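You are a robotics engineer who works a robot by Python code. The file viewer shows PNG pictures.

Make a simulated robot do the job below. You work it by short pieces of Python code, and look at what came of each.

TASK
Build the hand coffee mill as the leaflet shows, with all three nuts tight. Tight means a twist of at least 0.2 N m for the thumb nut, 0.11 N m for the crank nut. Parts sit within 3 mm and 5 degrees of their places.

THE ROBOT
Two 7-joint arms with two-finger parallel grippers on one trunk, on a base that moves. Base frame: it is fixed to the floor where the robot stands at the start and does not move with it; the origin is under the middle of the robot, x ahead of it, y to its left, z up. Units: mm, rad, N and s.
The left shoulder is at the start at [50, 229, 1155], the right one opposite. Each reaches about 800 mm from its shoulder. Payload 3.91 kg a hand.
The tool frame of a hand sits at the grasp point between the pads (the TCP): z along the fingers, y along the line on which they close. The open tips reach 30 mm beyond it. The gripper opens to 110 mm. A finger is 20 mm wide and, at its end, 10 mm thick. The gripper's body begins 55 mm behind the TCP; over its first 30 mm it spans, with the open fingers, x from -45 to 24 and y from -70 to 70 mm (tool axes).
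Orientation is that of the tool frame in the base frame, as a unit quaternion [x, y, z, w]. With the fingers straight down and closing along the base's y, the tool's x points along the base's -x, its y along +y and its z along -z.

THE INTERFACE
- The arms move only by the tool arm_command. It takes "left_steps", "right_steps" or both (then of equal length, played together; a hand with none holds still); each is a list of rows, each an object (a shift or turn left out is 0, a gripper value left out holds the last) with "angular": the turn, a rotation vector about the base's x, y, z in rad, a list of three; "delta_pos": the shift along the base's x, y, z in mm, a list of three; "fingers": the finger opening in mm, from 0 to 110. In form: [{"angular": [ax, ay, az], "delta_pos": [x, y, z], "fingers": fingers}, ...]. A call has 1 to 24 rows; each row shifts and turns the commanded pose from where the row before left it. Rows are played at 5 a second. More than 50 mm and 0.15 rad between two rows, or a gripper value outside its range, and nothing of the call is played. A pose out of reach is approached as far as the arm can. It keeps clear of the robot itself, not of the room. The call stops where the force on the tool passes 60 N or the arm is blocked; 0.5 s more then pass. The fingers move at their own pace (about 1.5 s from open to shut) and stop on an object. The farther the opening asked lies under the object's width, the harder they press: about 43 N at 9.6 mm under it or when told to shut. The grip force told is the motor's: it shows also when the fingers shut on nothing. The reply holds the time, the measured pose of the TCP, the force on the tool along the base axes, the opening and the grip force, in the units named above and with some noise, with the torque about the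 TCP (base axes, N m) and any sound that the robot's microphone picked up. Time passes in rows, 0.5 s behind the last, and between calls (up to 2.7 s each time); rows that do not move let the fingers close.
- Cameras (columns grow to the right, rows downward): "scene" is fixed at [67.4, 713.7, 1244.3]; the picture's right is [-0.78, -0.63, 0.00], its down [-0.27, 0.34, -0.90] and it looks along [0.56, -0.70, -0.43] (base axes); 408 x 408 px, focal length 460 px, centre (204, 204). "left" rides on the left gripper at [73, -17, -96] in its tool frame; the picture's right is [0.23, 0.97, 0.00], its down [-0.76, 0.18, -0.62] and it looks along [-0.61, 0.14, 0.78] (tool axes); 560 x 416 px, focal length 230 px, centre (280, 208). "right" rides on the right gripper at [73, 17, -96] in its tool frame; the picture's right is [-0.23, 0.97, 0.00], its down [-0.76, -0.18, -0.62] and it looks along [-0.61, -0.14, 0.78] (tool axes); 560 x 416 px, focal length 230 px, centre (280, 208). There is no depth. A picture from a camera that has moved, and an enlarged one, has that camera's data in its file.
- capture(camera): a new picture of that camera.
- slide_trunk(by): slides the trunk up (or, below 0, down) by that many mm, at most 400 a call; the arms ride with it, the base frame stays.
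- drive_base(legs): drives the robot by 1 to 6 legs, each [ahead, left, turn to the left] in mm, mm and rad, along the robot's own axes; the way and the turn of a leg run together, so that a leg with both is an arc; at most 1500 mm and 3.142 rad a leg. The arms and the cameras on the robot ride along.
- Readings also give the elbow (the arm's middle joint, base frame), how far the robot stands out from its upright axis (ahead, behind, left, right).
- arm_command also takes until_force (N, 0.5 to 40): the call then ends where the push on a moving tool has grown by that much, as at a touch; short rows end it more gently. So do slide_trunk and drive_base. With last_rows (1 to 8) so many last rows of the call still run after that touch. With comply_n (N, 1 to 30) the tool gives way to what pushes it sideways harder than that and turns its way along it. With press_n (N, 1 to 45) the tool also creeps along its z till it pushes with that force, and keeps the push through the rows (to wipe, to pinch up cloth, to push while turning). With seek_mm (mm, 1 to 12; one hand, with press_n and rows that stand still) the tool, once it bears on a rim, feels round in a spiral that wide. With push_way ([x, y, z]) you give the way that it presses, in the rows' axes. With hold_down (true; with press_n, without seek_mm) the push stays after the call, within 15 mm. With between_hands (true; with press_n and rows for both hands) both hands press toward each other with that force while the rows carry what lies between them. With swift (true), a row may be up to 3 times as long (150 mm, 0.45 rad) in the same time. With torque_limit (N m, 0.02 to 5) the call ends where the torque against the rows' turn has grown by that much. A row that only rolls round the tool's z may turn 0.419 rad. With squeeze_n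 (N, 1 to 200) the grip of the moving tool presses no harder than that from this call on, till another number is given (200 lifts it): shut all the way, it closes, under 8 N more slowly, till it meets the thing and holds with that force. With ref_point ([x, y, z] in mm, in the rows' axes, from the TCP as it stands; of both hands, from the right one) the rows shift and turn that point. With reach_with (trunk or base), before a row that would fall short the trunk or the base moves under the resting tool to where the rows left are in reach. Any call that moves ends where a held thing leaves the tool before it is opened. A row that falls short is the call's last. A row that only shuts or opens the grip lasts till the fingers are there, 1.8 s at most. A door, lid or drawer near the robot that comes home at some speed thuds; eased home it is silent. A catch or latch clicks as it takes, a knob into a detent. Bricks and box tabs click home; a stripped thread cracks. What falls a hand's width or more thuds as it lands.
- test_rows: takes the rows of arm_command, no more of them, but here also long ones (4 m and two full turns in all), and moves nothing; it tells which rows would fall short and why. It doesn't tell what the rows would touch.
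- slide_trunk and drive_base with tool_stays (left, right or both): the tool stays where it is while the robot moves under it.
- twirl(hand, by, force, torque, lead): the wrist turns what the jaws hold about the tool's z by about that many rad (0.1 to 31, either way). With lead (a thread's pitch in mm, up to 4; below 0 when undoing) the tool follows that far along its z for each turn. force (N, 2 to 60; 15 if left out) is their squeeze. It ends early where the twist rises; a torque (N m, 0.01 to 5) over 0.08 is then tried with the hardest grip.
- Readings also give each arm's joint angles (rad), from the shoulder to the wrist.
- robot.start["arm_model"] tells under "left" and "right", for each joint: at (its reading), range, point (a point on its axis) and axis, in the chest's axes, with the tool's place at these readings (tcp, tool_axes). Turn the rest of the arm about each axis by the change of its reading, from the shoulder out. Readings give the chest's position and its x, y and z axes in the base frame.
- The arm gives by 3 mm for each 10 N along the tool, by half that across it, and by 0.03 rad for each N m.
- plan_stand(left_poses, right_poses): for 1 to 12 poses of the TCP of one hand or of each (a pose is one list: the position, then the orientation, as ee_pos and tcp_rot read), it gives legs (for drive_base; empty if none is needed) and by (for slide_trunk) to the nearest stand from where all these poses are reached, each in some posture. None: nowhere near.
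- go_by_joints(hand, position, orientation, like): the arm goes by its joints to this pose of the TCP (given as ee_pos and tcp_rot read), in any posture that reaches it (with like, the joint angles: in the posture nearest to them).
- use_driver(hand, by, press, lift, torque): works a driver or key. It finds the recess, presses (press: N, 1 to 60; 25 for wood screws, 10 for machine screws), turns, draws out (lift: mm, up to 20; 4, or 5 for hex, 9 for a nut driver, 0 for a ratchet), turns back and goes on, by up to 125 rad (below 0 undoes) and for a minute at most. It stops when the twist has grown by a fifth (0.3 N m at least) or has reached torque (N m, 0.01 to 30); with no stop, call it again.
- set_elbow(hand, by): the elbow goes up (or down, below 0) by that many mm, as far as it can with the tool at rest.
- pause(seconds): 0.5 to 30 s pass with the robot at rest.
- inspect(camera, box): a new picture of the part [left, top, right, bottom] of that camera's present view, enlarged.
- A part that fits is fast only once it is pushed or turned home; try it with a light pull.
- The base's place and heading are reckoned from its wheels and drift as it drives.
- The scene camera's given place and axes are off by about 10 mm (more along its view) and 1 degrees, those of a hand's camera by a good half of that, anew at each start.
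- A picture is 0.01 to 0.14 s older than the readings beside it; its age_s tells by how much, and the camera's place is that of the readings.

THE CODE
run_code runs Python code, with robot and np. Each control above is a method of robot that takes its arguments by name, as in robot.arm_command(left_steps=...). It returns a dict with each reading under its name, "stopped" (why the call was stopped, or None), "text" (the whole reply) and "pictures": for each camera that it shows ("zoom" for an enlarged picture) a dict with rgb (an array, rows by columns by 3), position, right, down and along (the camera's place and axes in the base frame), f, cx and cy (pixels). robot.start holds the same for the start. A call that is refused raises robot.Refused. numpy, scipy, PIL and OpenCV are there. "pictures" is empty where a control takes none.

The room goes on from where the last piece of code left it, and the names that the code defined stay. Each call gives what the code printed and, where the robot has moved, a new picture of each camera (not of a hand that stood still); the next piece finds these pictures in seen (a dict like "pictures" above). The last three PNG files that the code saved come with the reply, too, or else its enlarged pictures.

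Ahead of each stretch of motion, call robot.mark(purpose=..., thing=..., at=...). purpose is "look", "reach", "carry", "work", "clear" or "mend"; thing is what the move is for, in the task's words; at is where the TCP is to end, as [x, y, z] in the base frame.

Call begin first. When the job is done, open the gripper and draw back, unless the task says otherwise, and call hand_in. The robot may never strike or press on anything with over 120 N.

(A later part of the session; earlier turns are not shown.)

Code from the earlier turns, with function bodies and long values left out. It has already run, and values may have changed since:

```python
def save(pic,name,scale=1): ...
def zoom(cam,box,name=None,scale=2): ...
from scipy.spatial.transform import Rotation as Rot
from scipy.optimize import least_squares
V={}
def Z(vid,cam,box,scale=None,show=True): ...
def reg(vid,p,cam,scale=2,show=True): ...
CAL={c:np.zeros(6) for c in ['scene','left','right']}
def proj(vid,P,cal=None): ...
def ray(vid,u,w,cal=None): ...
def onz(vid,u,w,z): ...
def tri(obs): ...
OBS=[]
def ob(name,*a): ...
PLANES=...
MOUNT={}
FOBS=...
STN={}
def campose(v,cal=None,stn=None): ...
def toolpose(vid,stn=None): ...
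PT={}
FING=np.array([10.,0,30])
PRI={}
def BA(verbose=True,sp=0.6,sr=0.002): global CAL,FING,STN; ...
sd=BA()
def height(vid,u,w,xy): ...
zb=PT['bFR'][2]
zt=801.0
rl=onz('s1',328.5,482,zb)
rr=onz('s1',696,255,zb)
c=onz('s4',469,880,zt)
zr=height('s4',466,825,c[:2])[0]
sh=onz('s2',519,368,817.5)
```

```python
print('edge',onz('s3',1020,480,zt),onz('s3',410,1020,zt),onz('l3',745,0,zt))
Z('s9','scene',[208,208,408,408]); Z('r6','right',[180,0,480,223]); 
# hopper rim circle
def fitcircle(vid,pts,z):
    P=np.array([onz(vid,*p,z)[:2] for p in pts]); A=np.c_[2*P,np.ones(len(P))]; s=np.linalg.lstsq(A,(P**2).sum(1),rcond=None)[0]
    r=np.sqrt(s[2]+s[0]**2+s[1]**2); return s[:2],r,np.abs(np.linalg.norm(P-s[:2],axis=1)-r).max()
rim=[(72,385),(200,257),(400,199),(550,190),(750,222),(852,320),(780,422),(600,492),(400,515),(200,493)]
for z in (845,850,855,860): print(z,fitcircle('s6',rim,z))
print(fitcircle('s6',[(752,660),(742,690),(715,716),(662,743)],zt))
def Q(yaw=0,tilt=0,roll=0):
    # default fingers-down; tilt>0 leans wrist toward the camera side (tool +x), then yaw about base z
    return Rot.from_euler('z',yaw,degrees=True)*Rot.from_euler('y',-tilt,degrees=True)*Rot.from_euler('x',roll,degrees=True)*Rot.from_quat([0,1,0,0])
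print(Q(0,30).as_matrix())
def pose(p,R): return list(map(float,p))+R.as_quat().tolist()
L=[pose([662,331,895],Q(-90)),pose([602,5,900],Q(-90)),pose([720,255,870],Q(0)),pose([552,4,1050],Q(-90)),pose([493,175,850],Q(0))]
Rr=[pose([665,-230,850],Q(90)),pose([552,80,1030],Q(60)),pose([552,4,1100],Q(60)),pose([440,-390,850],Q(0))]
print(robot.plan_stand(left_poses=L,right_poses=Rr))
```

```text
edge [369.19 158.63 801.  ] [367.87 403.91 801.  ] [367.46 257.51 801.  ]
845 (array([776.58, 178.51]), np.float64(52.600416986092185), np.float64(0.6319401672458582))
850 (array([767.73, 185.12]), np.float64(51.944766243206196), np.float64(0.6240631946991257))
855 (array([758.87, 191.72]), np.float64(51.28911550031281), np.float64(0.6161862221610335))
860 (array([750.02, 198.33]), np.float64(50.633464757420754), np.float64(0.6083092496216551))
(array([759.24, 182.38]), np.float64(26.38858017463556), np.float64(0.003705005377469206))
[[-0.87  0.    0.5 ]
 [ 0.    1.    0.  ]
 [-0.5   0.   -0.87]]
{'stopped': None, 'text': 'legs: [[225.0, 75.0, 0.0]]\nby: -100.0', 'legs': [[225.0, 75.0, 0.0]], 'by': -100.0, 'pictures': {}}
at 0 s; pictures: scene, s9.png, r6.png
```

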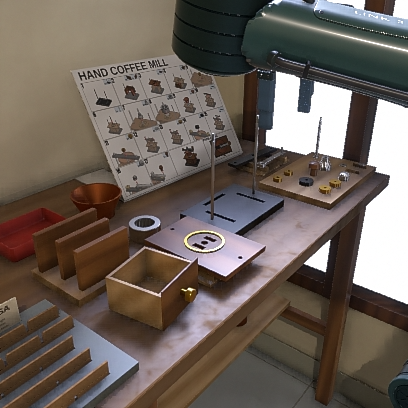

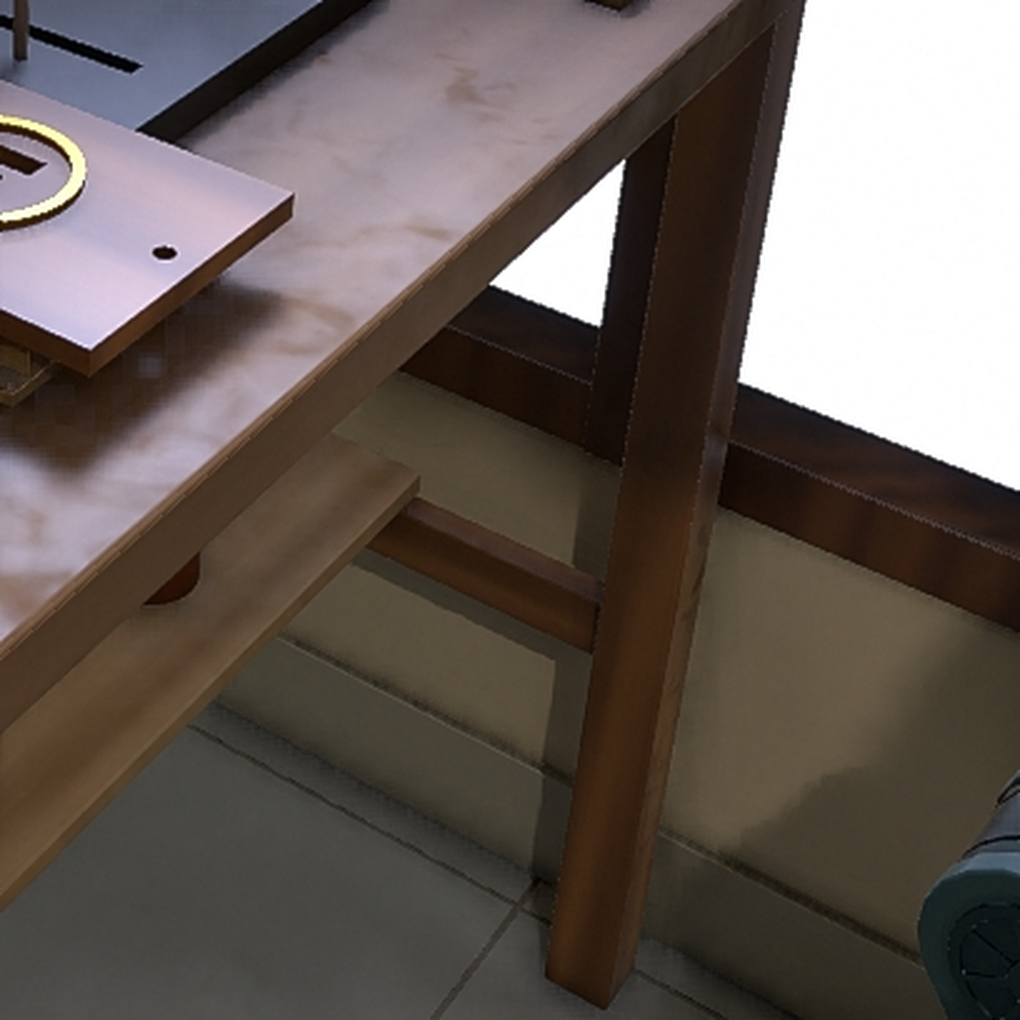

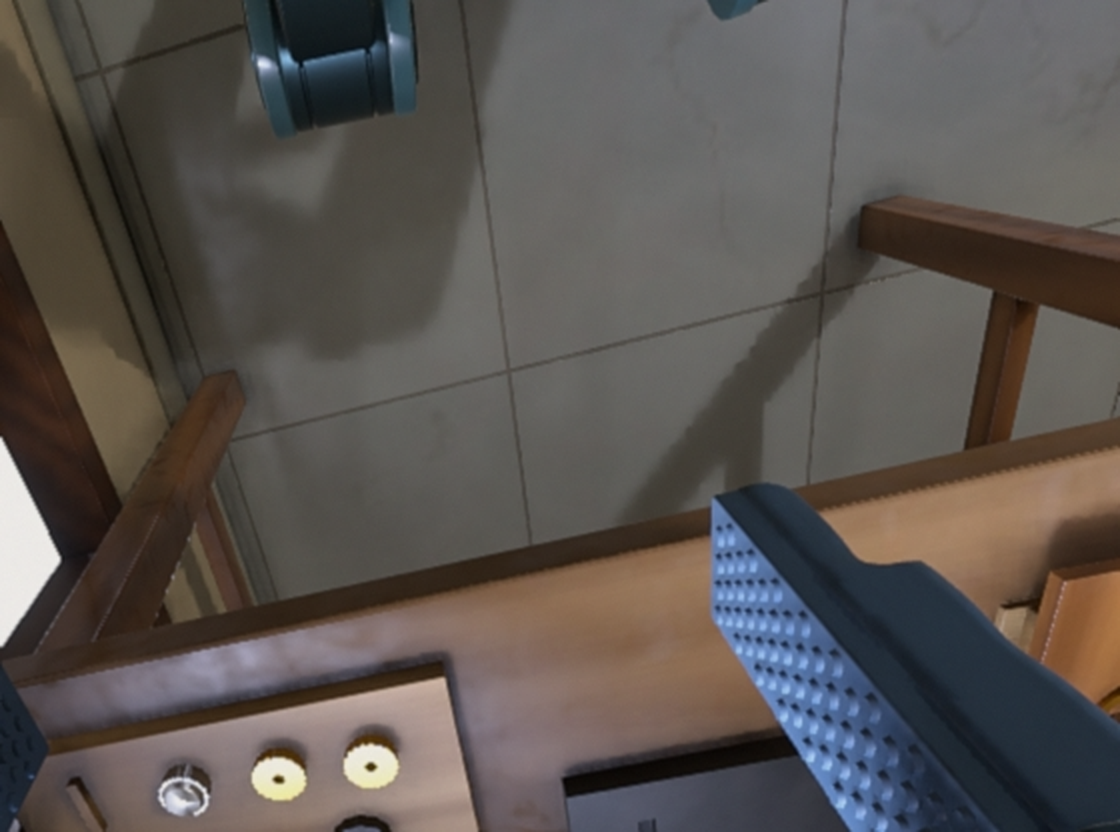

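```python
print('floor/wall',onz('s9',215,703,0),onz('s9',800,1020,0),onz('r6',80,110,0),onz('r6',170,350,0))
print('leg',onz('s9',608,1008,0),onz('r6',232,372,0),onz('r6',900,197,0),onz('r6',862,207,0))
print('wheel',onz('r6',350,125,100),onz('r6',735,18,100),onz('s9',920,930,130))
print('table corner',tri([('r5',196,288),('s9',0,0)])[0] if 0 else onz('r5',196,288,zt))
def ony(vid,u,w,y):
    c,d=ray(vid,u,w); return c+d*(y-c[1])/d[1]
print('leaflet', onz('s6',884,488,zt), onz('s7',305,385,zt), onz('s6',145,138,zt))
AM=robot.start['arm_model']
def fk(h,q,all_=False):
    m=AM[h]; R=np.eye(3); t=np.zeros(3); pts=[]; axs=[]
    for i in range(7):
        p=np.array(m['point'][i]); a=np.array(m['axis'][i]); a=a/np.linalg.norm(a)
        pts.append(R@p+t); axs.append(R@a)
        Ri=Rot.from_rotvec(a*(q[i]-m['at'][i])).as_matrix()
        t=t+R@(p-Ri@p); R=R@Ri
    P=R@np.array(m['tcp'])+t; Rt=R@np.array(m['tool_axes']).T
    return (P,Rt,np.array(pts),np.array(axs)) if all_ else (P,Rt)
def ik(h,p,R,chest,q0=None,w0=3.):
    m=AM[h]; rg=np.array(m['range']); q0=np.array(m['at'] if q0 is None else q0); Rm=R.as_matrix()
    def f(q):
        P,Rt=fk(h,q); return np.r_[P+chest-p,300*Rot.from_matrix(Rt@Rm.T).as_rotvec(),w0*(q-q0)]
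    s=least_squares(f,np.clip(q0,rg[:,0]+.04,rg[:,1]-.04),bounds=(rg[:,0]+.03,rg[:,1]-.03))
    P,Rt,pts,_=fk(h,s.x,True)
    return s.x,np.linalg.norm(s.fun[:6]),pts[3]+chest
for ch in (np.array([150,30,1155.]),np.array([150,30,1220.])):
  print(ch)
  for h,p,R in [('left',[662,331,895],Q(-90)),('left',[662,331,895],Q(90)),('left',[572,355,895],Q(-90,30)),('left',[572,310,895],Q(90,30)),('left',[527,60,895],Q(0,30)),('left',[527,-50,895],Q(0,30)),('left',[602,5,900],Q(-90)),('left',[759,186,870],Q(0)),('left',[552,4,1050],Q(-90)),('left',[420,4,870],Q(0,45)),
              ('right',[665,-230,850],Q(90)),('right',[552,80,1030],Q(0)),('right',[552,4,1100],Q(0)),('right',[440,-390,850],Q(0)),('right',[438,-183,850],Q(0))]:
    q,e,el=ik(h,np.array(p,float),R,ch); print(h,p,q,round(e,1),el)
```

```text
floor/wall [ 751.74 -424.94    0.  ] [ 309.71 -425.22    0.  ] [ 127.51 -431.43    0.  ] [ 369.78 -425.22    0.  ]
leg [ 408.07 -357.37    0.  ] [ 411.34 -358.84    0.  ] [409.44 431.06   0.  ] [409.58 390.65   0.  ]
wheel [ 204.35 -151.34  100.  ] [209.42 214.96 100.  ] [ 253.39 -413.02  130.  ]
table corner [ 369.38 -414.02  801.  ]
leaflet [768.36 113.91 801.  ] [ 743.13 -304.88  801.  ] [957.63 101.92 801.  ]
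[ 150.   30. 1155.]
left [662, 331, 895] [ 1.98  0.65 -2.54  2.   -2.03  0.84 -2.97] 159.0 [ 438.56  438.56 1240.7 ]
left [662, 331, 895] [ 1.48  0.89 -1.66  1.5  -1.62  1.41 -0.95] 0.0 [ 409.75  487.15 1133.78]
left [572, 355, 895] [ 1.86  1.07 -2.54  2.14 -2.36  0.4  -2.97] 175.7 [ 358.04  524.72 1185.23]
left [572, 310, 895] [ 1.48  0.81 -1.77  1.9  -1.95  1.82 -0.45] 0.1 [ 427.55  469.01 1130.25]
left [527, 60, 895] [ 1.44  0.36 -1.81  2.17 -2.33  1.57 -1.25] 0.1 [ 494.22  349.31 1112.84]
left [527, -50, 895] [ 1.49 -0.02 -1.82  1.85 -2.21  1.55 -1.18] 0.1 [ 508.15  233.38 1125.27]
left [602, 5, 900] [ 1.8   0.1  -2.05  1.73 -1.57  1.08 -2.97] 71.6 [ 504.38  271.71 1215.74]
left [759, 186, 870] [ 1.44  0.29 -1.67  0.86 -1.58  1.39 -2.57] 0.1 [ 499.91  329.02 1114.34]
left [552, 4, 1050] [ 1.55  0.15 -1.28  1.79 -1.57  1.87 -2.97] 50.3 [ 509.32  287.59 1153.6 ]
left [420, 4, 870] [ 1.35 -0.12 -2.06  2.22 -2.55  1.95 -0.75] 0.1 [ 496.23  205.52 1078.29]
right [665, -230, 850] [ 1.89  0.56 -2.54  1.91 -2.03  0.76 -2.97] 134.8 [ 460.2  -354.55 1222.84]
right [552, 80, 1030] [ 1.5   0.09 -1.29  1.6  -1.63  1.85 -1.65] 0.1 [ 510.14 -206.54 1138.94]
right [552, 4, 1100] [ 1.59  0.28 -1.16  1.72 -1.48  1.98 -1.68] 0.1 [ 502.71 -267.2  1169.82]
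right [440, -390, 850] [ 0.99  1.67 -1.44  2.14 -1.78  1.16 -2.62] 0.1 [ 193.   -509.47 1162.7 ]
right [438, -183, 850] [ 0.95  1.09 -1.38  2.38 -2.03  1.52 -1.87] 0.1 [ 333.94 -464.01 1063.72]
[ 150.   30. 1220.]
left [662, 331, 895] [ 1.81  0.65 -2.54  1.89 -2.15  0.75 -2.97] 144.1 [ 449.91  437.95 1264.96]
left [662, 331, 895] [ 1.36  0.85 -1.68  1.43 -1.68  1.28 -0.96] 0.0 [ 414.67  478.29 1171.77]
left [572, 355, 895] [ 1.63  1.08 -2.54  1.89 -2.59  0.07 -2.97] 150.1 [ 357.37  526.73 1212.75]
left [572, 310, 895] [ 1.34  0.76 -1.8   1.81 -2.06  1.71 -0.44] 0.1 [ 430.1   459.46 1161.96]
left [527, 60, 895] [ 1.31  0.34 -1.9   2.07 -2.51  1.49 -1.24] 0.1 [ 486.44  345.52 1136.53]
left [527, -50, 895] [ 1.35 -0.03 -1.91  1.77 -2.36  1.48 -1.17] 0.1 [ 500.28  229.8  1145.99]
left [602, 5, 900] [ 1.78 -0.01 -2.27  1.66 -1.57  0.85 -2.97] 64.7 [ 505.66  240.84 1272.33]
left [759, 186, 870] [ 1.33  0.22 -1.69  0.71 -1.59  1.28 -2.64] 0.2 [ 497.59  308.09 1145.64]
left [552, 4, 1050] [ 1.64  0.2  -1.58  1.83 -1.57  1.56 -2.97] 49.0 [ 507.22  299.62 1241.54]
left [420, 4, 870] [ 1.2  -0.1  -2.19  2.07 -2.73  1.88 -0.77] 0.1 [ 481.56  212.3  1097.36]
right [665, -230, 850] [ 1.72  0.55 -2.54  1.78 -2.13  0.68 -2.97] 122.9 [ 469.77 -351.02 1244.77]
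right [552, 80, 1030] [ 1.39  0.11 -1.38  1.62 -1.74  1.75 -1.66] 0.1 [ 506.12 -212.78 1169.  ]
right [552, 4, 1100] [ 1.46  0.31 -1.22  1.79 -1.61  1.9  -1.68] 0.1 [ 499.8  -276.03 1193.7 ]
right [440, -390, 850] [ 0.86  1.56 -1.5   2.03 -1.9   1.01 -2.57] 0.1 [ 218.96 -508.73 1205.52]
right [438, -183, 850] [ 0.86  1.04 -1.5   2.25 -2.2   1.38 -1.88] 0.1 [ 333.12 -456.38 1108.02]
at 0 s; pictures: none, as the robot has not moved
```

```python
Z('r7','right',[0,0,300,223]); Z('s10','scene',[230,40,408,218]); Z('r8','right',[0,100,300,323])
print(tri([('r6',350,125),('s9',925,900)]))
```

```text
(array([ 204.4 , -142.04,  418.2 ]), [4.756503884068162, 4.756503884068107])
at 0 s; pictures: r7.png, s10.png, r8.png
```

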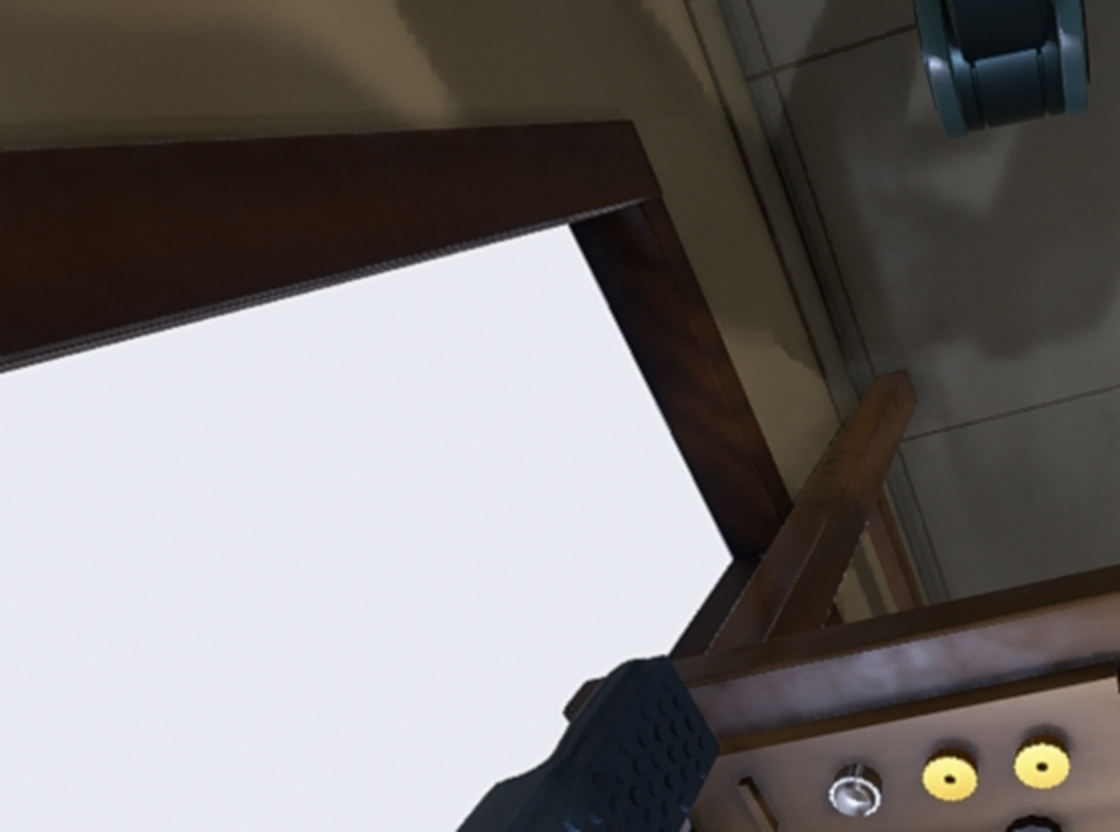

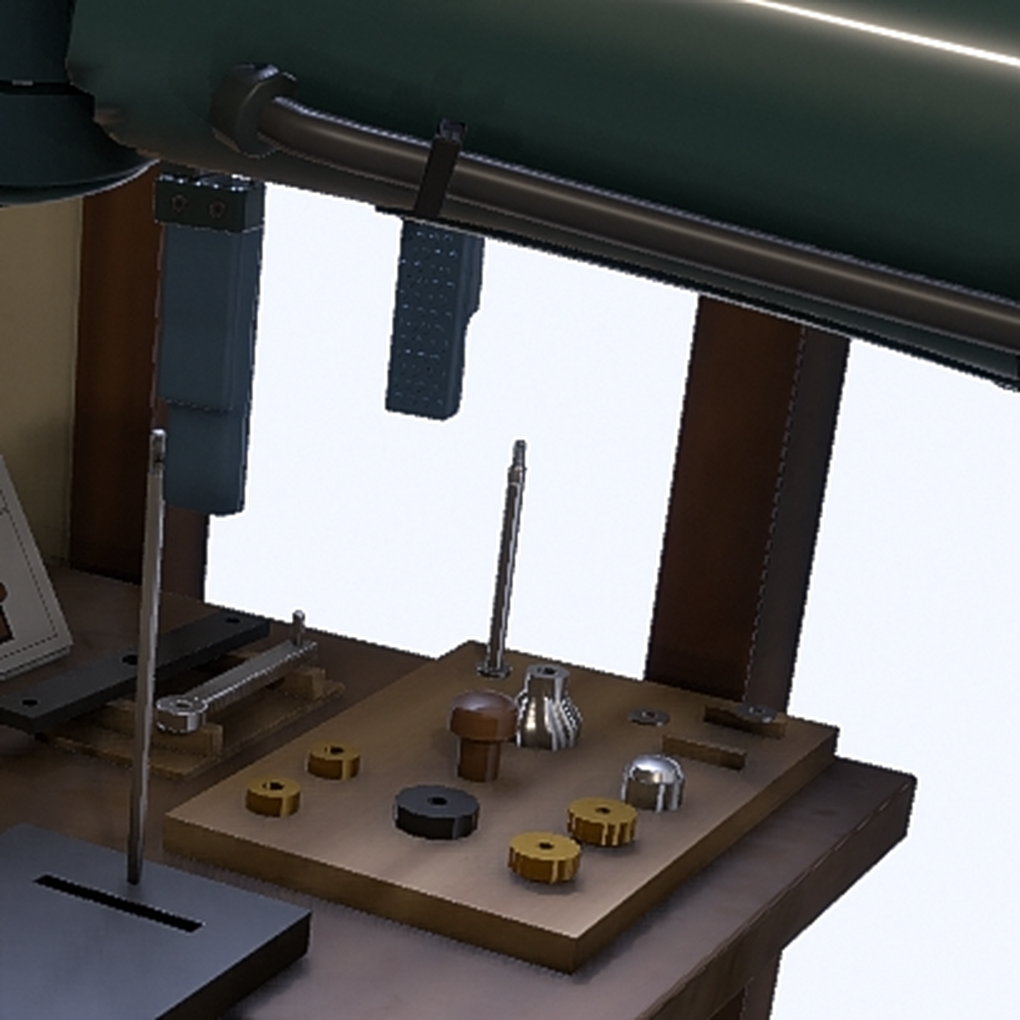

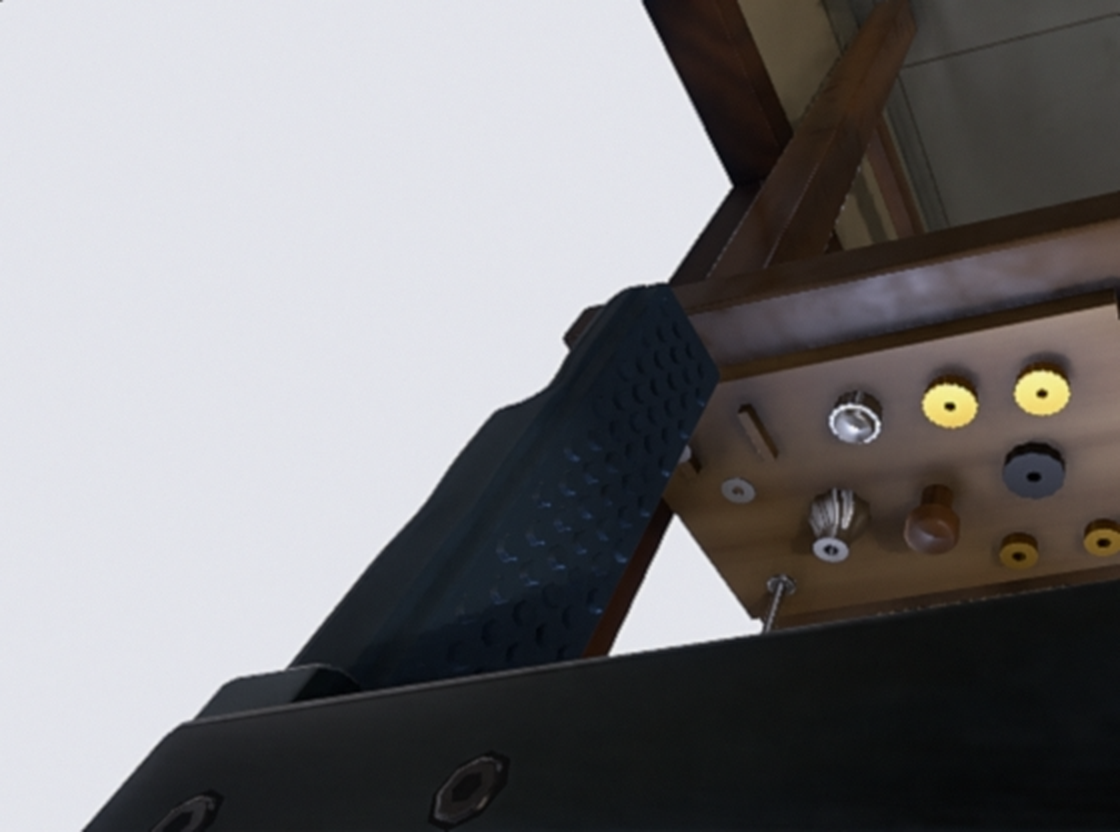

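```python
def xline(obs):
    A=[];b=[]
    for o in obs:
        c,d=ray(*o); n=np.array([-d[2],d[1]]); n/=np.linalg.norm(n); A.append(n); b.append(n@c[1:])
    return np.linalg.lstsq(np.array(A),np.array(b),rcond=None)[0]
print('sill outer',xline([('s9',490,287),('s9',1020,490),('r7',569,223),('r7',735,558)]))
print('sill inner top',xline([('s9',440,328),('s9',1020,555),('r7',643,201),('r7',780,520)]))
print('sill inner low',xline([('s9',400,372),('s9',1020,632),('r7',662,197),('r7',793,505)]))
for y in (-430,-450):
    print(y,'mullion',ony('s10',697,297,y),ony('s10',803,325,y),ony('s10',645,678,y),ony('s10',745,700,y),'far post',ony('s10',80,200,y),ony('s10',160,190,y),'near post',ony('r7',0,152,y),ony('r7',0,355,y))
print(ony('s10',848,340,-480),ony('s10',848,340,-500))
print('table right edge',onz('s10',915,778,zt),onz('s10',400,652,zt),onz('s10',60,567,zt))
print('wash2',onz('s2',877,427,823), 'ridge2', onz('s2',806,442,814.4),onz('s2',912,465,814.4),'ridge1',onz('s2',749,480,814.4),onz('s2',857,504,814.4),onz('s2',865,497,814.4))
Z('s11','scene',[328,152,380,204])
```

```text
sill outer [-486.05  398.77]
sill inner top [-427.35  398.59]
sill inner low [-429.78  349.92]
-430 mullion [ 505.27 -430.    985.28] [ 457.03 -430.    980.21] [ 503.81 -430.    807.73] [ 455.6  -430.    808.54] far post [ 832.49 -430.    987.5 ] [ 785.06 -430.    998.08] near post [ 129.94 -430.    841.6 ] [ 176.65 -430.    888.77]
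-450 mullion [ 512.98 -450.    980.7 ] [ 463.9  -450.    975.54] [ 511.49 -450.    800.03] [ 462.43 -450.    800.86] far post [ 845.94 -450.    982.95] [ 797.68 -450.    993.73] near post [ 126.09 -450.    821.02] [ 175.85 -450.    871.26]
[ 453.22 -480.    965.  ] [ 459.73 -500.    960.27]
table right edge [ 368.44 -405.74  801.  ] [ 618.15 -405.69  801.  ] [ 821.1  -408.14  801.  ]
wash2 [ 433.17 -379.98  823.  ] ridge2 [ 453.31 -374.76  814.4 ] [ 419.21 -377.15  814.4 ] ridge1 [ 454.29 -332.39  814.4 ] [ 420.22 -334.95  814.4 ] [ 420.49 -341.99  814.4 ]
at 0 s; pictures: s11.png
```

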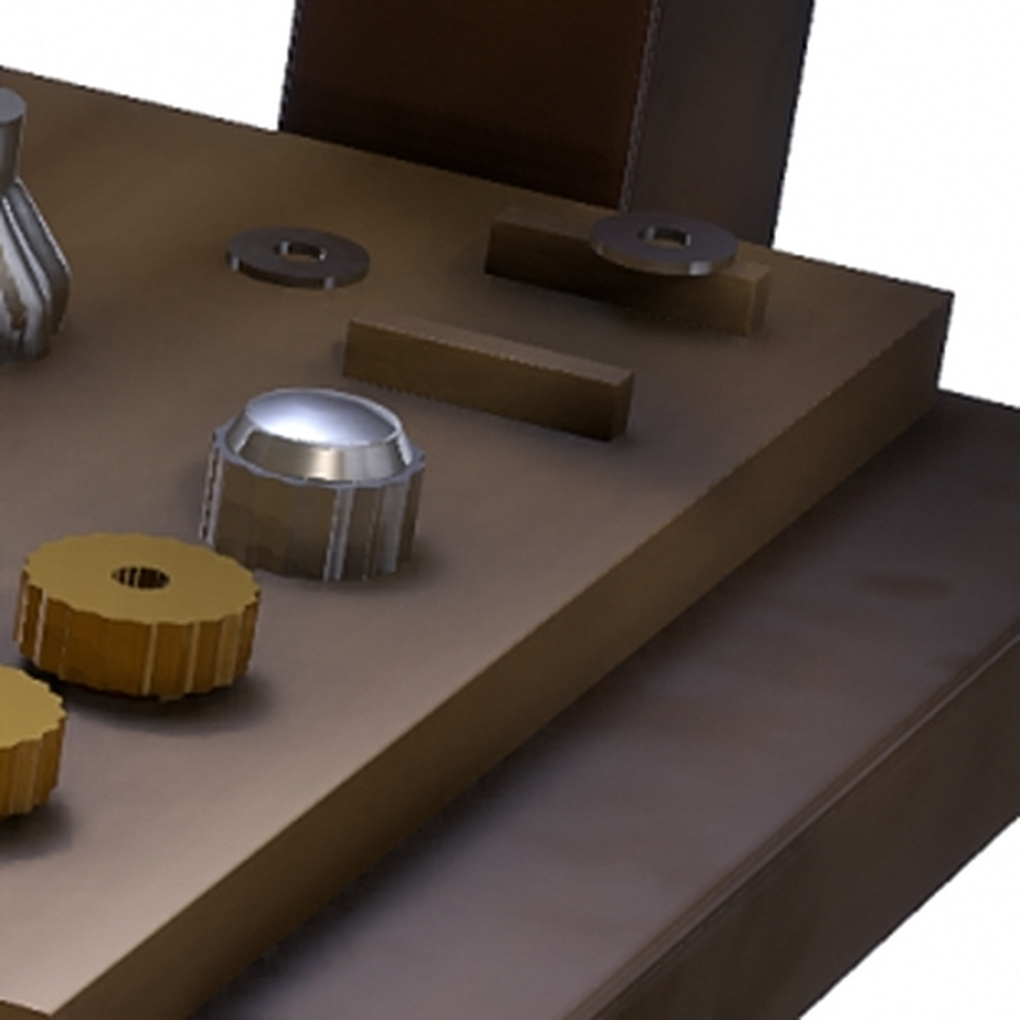

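```python
for x in (800,900,950,1000,1100):
    print(x,robot.plan_stand(left_poses=[pose([x,379,900],Q(0))],right_poses=[pose([x,-79,900],Q(0))])['text'])
L=[pose([662,331,895],Q(90)),pose([602,5,900],Q(90)),pose([759,186,870],Q(0)),pose([552,4,1050],Q(0)),pose([493,175,850],Q(0))]
Rr=[pose([665,-230,850],Q(-90)),pose([552,80,1030],Q(0)),pose([552,4,1100],Q(0)),pose([433,-380,850],Q(-90))]
print(robot.plan_stand(left_poses=L,right_poses=Rr)['text'])
Z('s12','scene',[340,340,408,408]); Z('r9','right',[230,0,400,126])
```

```text
800 legs: [[225.0, 75.0, 0.0]]
by: -100.0
900 legs: None
by: None
950 legs: None
by: None
1000 legs: None
by: None
1100 legs: None
by: None
legs: None
by: None
at 0 s; pictures: scene, s12.png, r9.png
```

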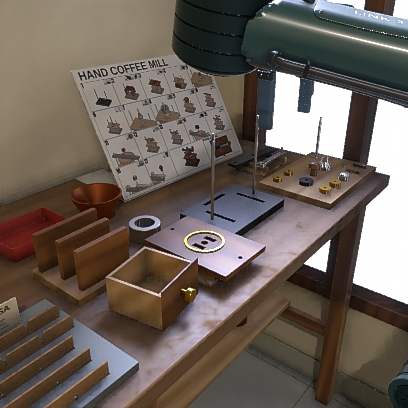

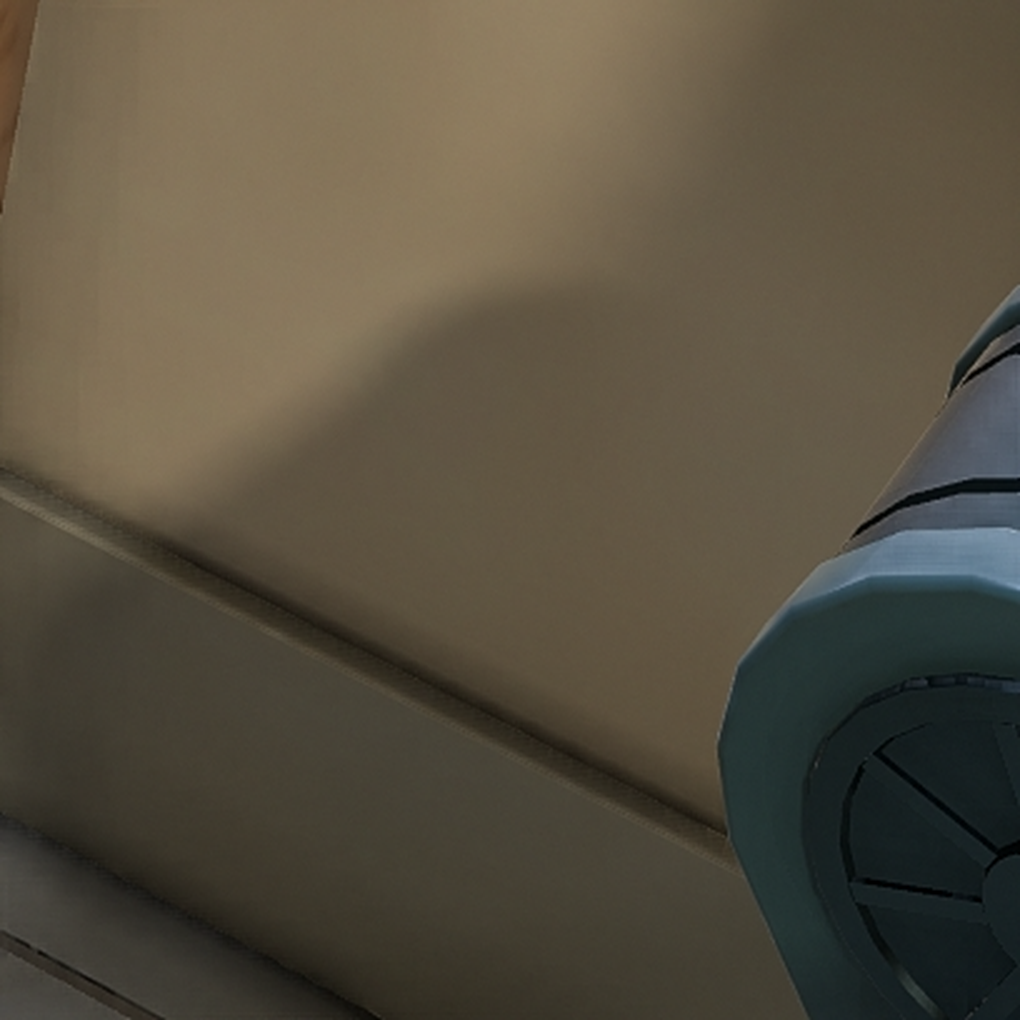

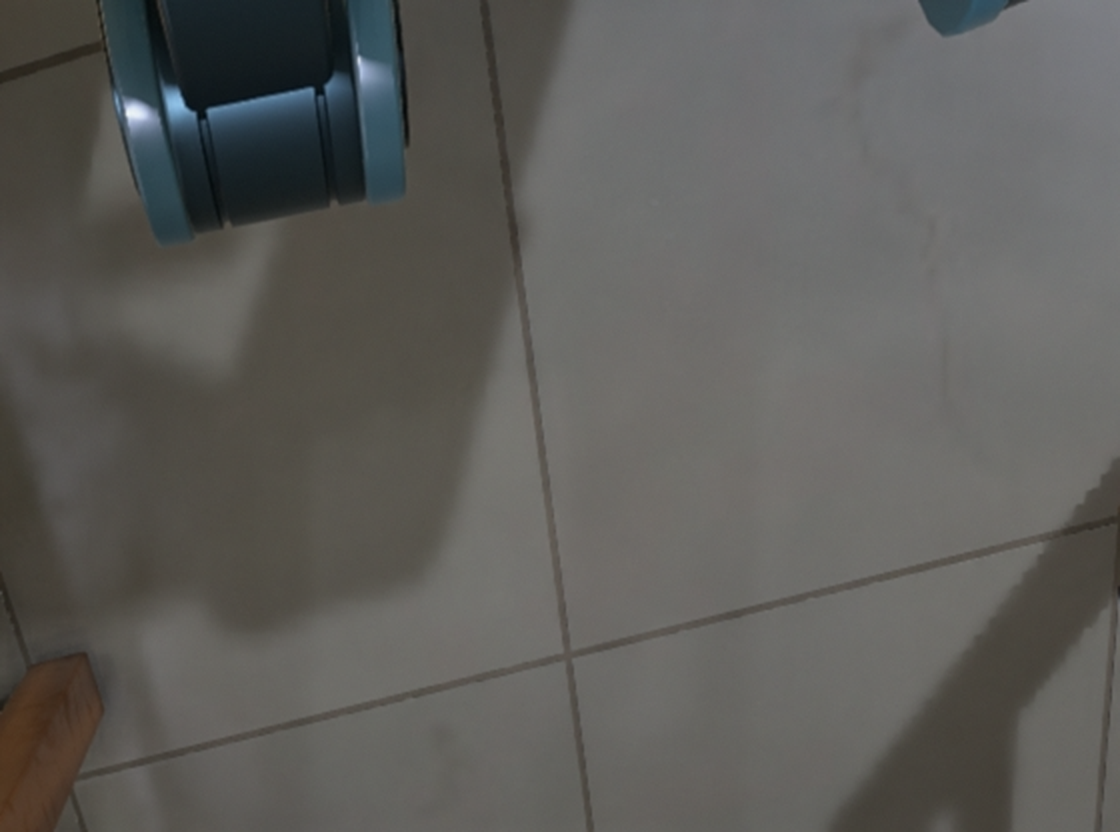

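```python
for x,y in ((800,500),(780,600),(750,650),(700,700),(700,800),(600,850),(650,900)):
    print(x,y,robot.plan_stand(left_poses=[pose([x,y,1000],Q(0))])['text'].replace('\n',' '))
for P,R in (([433,-380,850],Q(-90)),([433,-380,850],Q(-90,15)),([665,-230,850],Q(-90)),([552,80,1030],Q(0))):
    print(P,robot.plan_stand(right_poses=[pose(P,R)])['text'].replace('\n',' '))
```

```text
800 500 legs: [[150.0, 150.0, 0.0], [0.0, 0.0, -0.524]] by: 0.0
780 600 legs: [[75.0, 450.0, 0.0], [0.0, 0.0, -1.047]] by: 0.0
750 650 legs: [[75.0, 450.0, 0.0], [0.0, 0.0, -1.047]] by: 0.0
700 700 legs: [[75.0, 375.0, 0.0], [0.0, 0.0, -0.524]] by: 0.0
700 800 legs: [[75.0, 525.0, 0.0], [0.0, 0.0, -0.524]] by: 0.0
600 850 legs: [[75.0, 525.0, 0.0]] by: 0.0
650 900 legs: [[150.0, 675.0, 0.0]] by: 0.0
[433, -380, 850] legs: [] by: 0.0
[433, -380, 850] legs: [] by: 0.0
[665, -230, 850] legs: [[150.0, 0.0, 0.0]] by: 0.0
[552, 80, 1030] legs: [[75.0, 75.0, 0.0]] by: 0.0
at 0 s; pictures: scene
```

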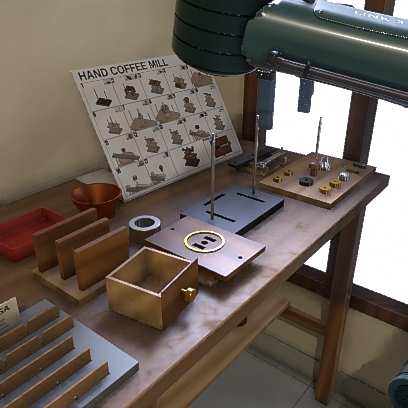

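```python
robot.mark(purpose='reach',thing='walls of the coffee mill',at=[570,215,1074])
r=robot.drive_base(legs=[[160,140,0]])
print(r['text'])
LAST=r
```

```text
t: 2.1
left_ee_pos: [569.9, 216.9, 1072.9]
left_tcp_rot: [-0.001, 1.0, -0.001, 0.0]
left_contact_force: [-0.9, -0.3, -0.4]
left_moment: [-0.03, 0.0, -0.04]
left_grip_width: 110.2
left_grasp_force: 0.0
left_joint angles: [1.777, 0.494, -1.468, 1.817, -1.344, 1.717, -1.791]
left_elbow: [485.2, 502.6, 1215.9]
right_ee_pos: [411.2, 1.0, 1070.0]
right_tcp_rot: [0.0, 1.0, 0.001, 0.0]
right_contact_force: [-0.2, -0.9, 0.3]
right_moment: [-0.04, 0.02, 0.01]
right_grip_width: 110.0
right_grasp_force: 0.0
right_joint angles: [1.422, 0.665, -0.939, 2.456, -1.21, 1.997, -1.309]
right_elbow: [462.5, -263.9, 1129.3]
trunk travel left (down, up): [-375.0, 128.0]
robot x, y, heading: [159.5, 145.5, -0.002]
stands out: [455.0, 295.0, 417.0, 478.0]
chest position: [160.0, 143.7, 1155.8]
chest axes: [[1.0, -0.0007, -0.0003], [0.0007, 1.0, -0.0003], [0.0003, 0.0003, 1.0]]
at 2 s; pictures: scene, right, left
```

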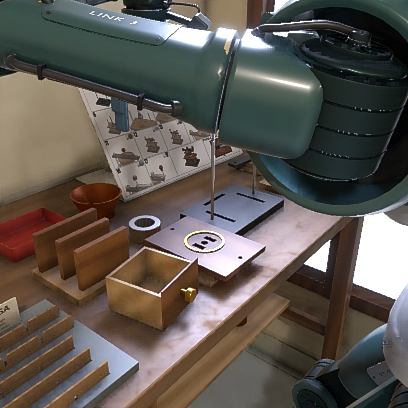

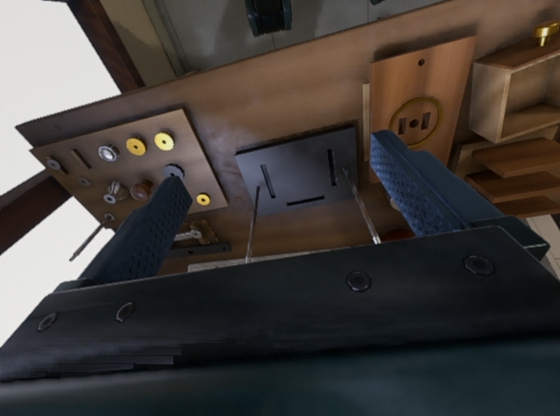

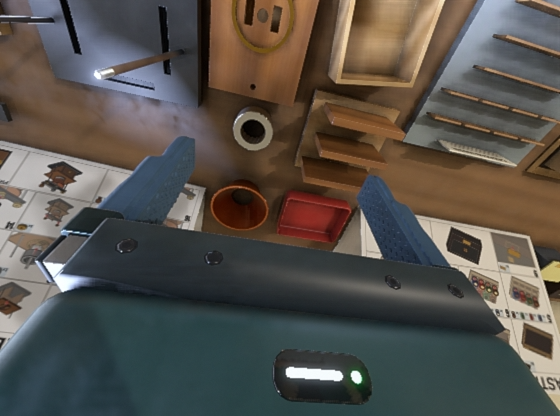

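```python
CUR={'left':'L1','right':'R1','scene':None}
def Z(vid,cam,box,scale=None,show=True):
    p=robot.inspect(camera=cam,box=[int(round(b)) for b in box])['pictures']['zoom']
    if scale is None: scale=2.5 if cam=='scene' else 2
    V[vid]=dict(p,cam=cam,s=scale,st=CUR[cam])
    if show: save(p,vid+'.png',scale)
    return V[vid]
Z('l5','left',[10,0,210,149]); Z('l6','left',[200,0,440,178]); Z('r10','right',[225,115,385,234])
for v in ('l5','r10'): print(toolpose(v)[0],Rot.from_matrix(toolpose(v)[1]).as_quat()*1000)
print({k:r[k] for k in r if 'ee_pos' in k or 'rot' in k})
```

```text
[ 571.26  217.86 1072.29] [  -0.2  1000.     -0.34    1.4 ]
[ 411.89    1.81 1070.06] [  -0.48 1000.     -0.83    0.88]
{'left_ee_pos': [569.9, 216.9, 1072.9], 'left_tcp_rot': [-0.001, 1.0, -0.001, 0.0], 'right_ee_pos': [411.2, 1.0, 1070.0], 'right_tcp_rot': [0.0, 1.0, 0.001, 0.0]}
at 2 s; pictures: l5.png, l6.png, r10.png
```

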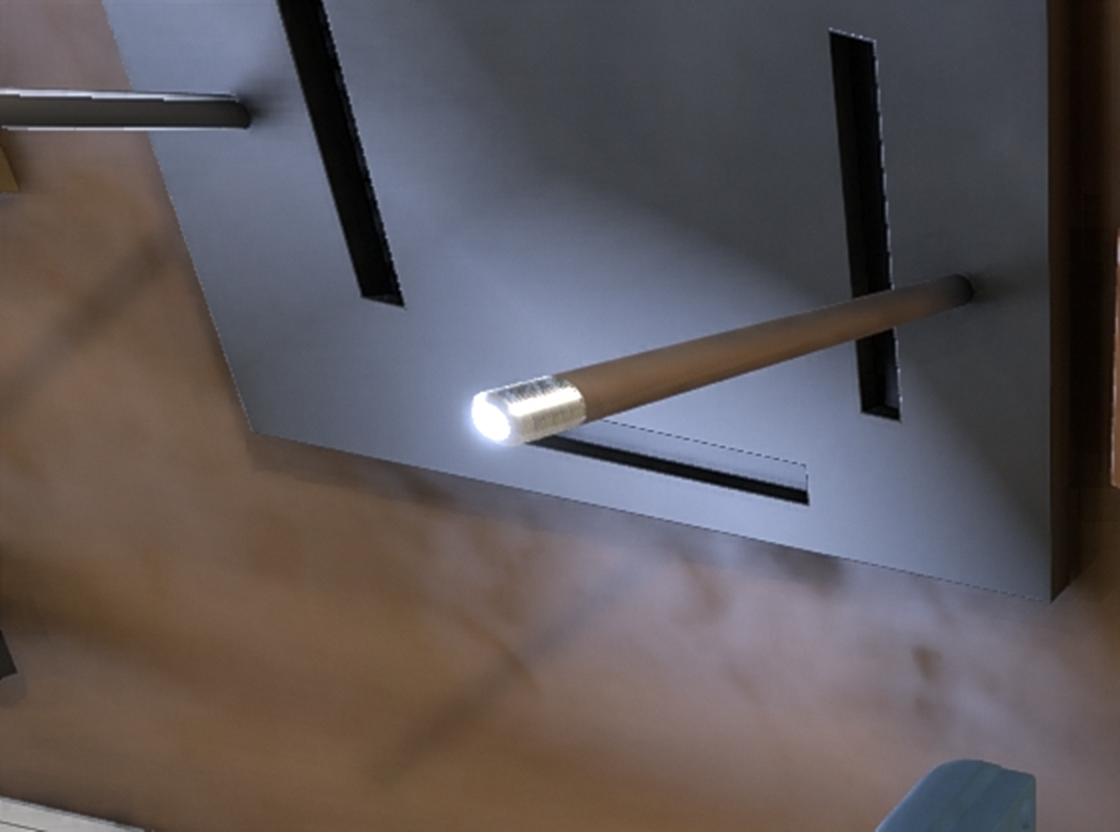

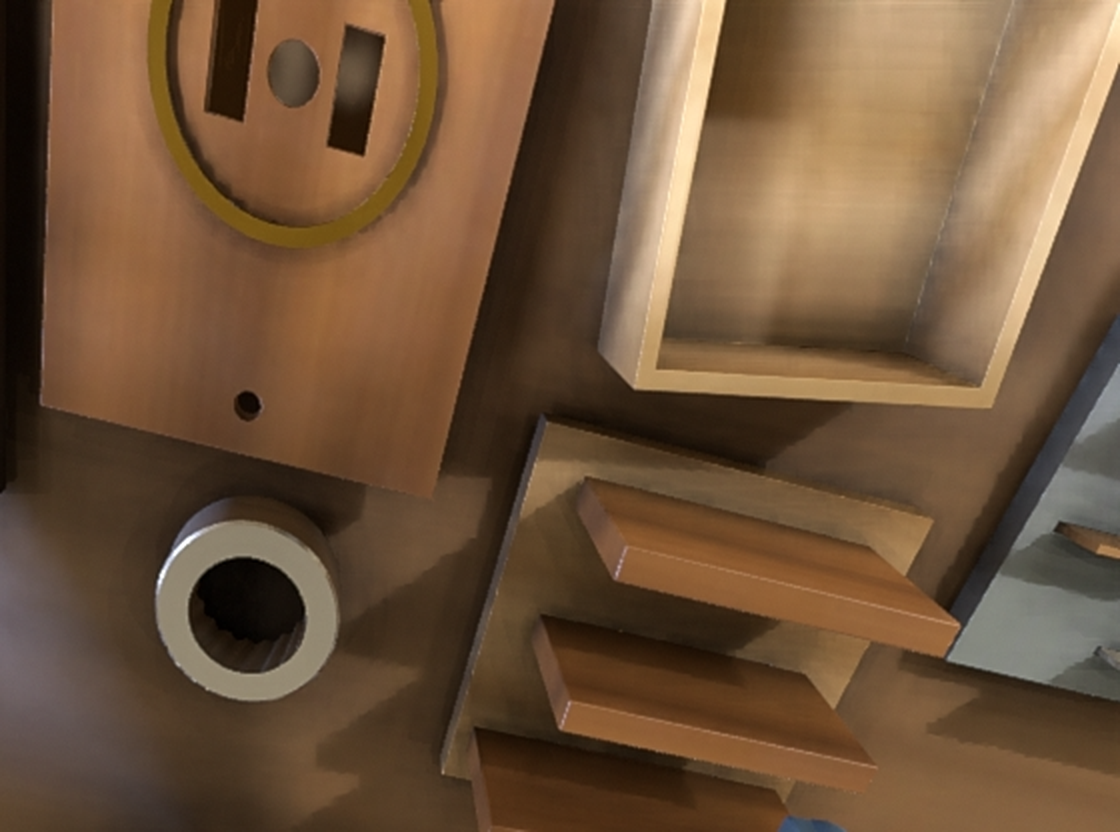

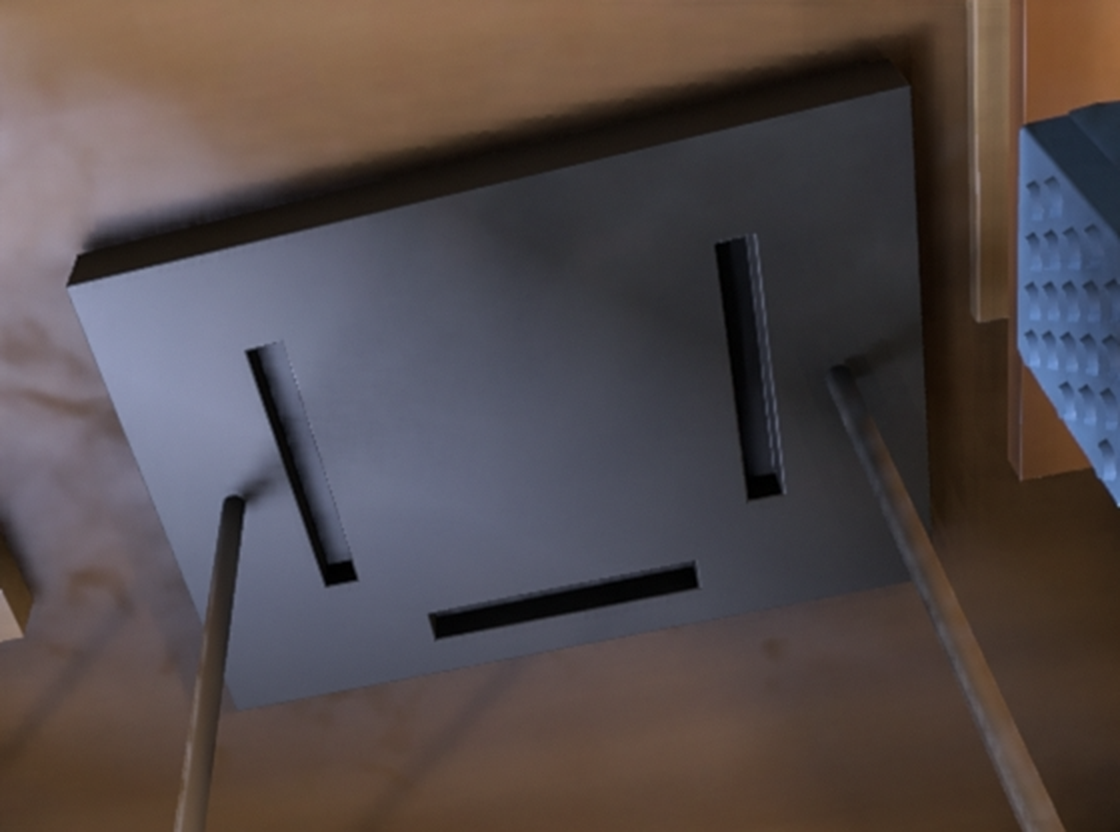

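```python
Z('l7','left',[280,80,420,184]); Z('l8','left',[195,95,375,229]); Z('r11','right',[20,100,240,263])
```

```text
at 2 s; pictures: l7.png, l8.png, r11.png
```

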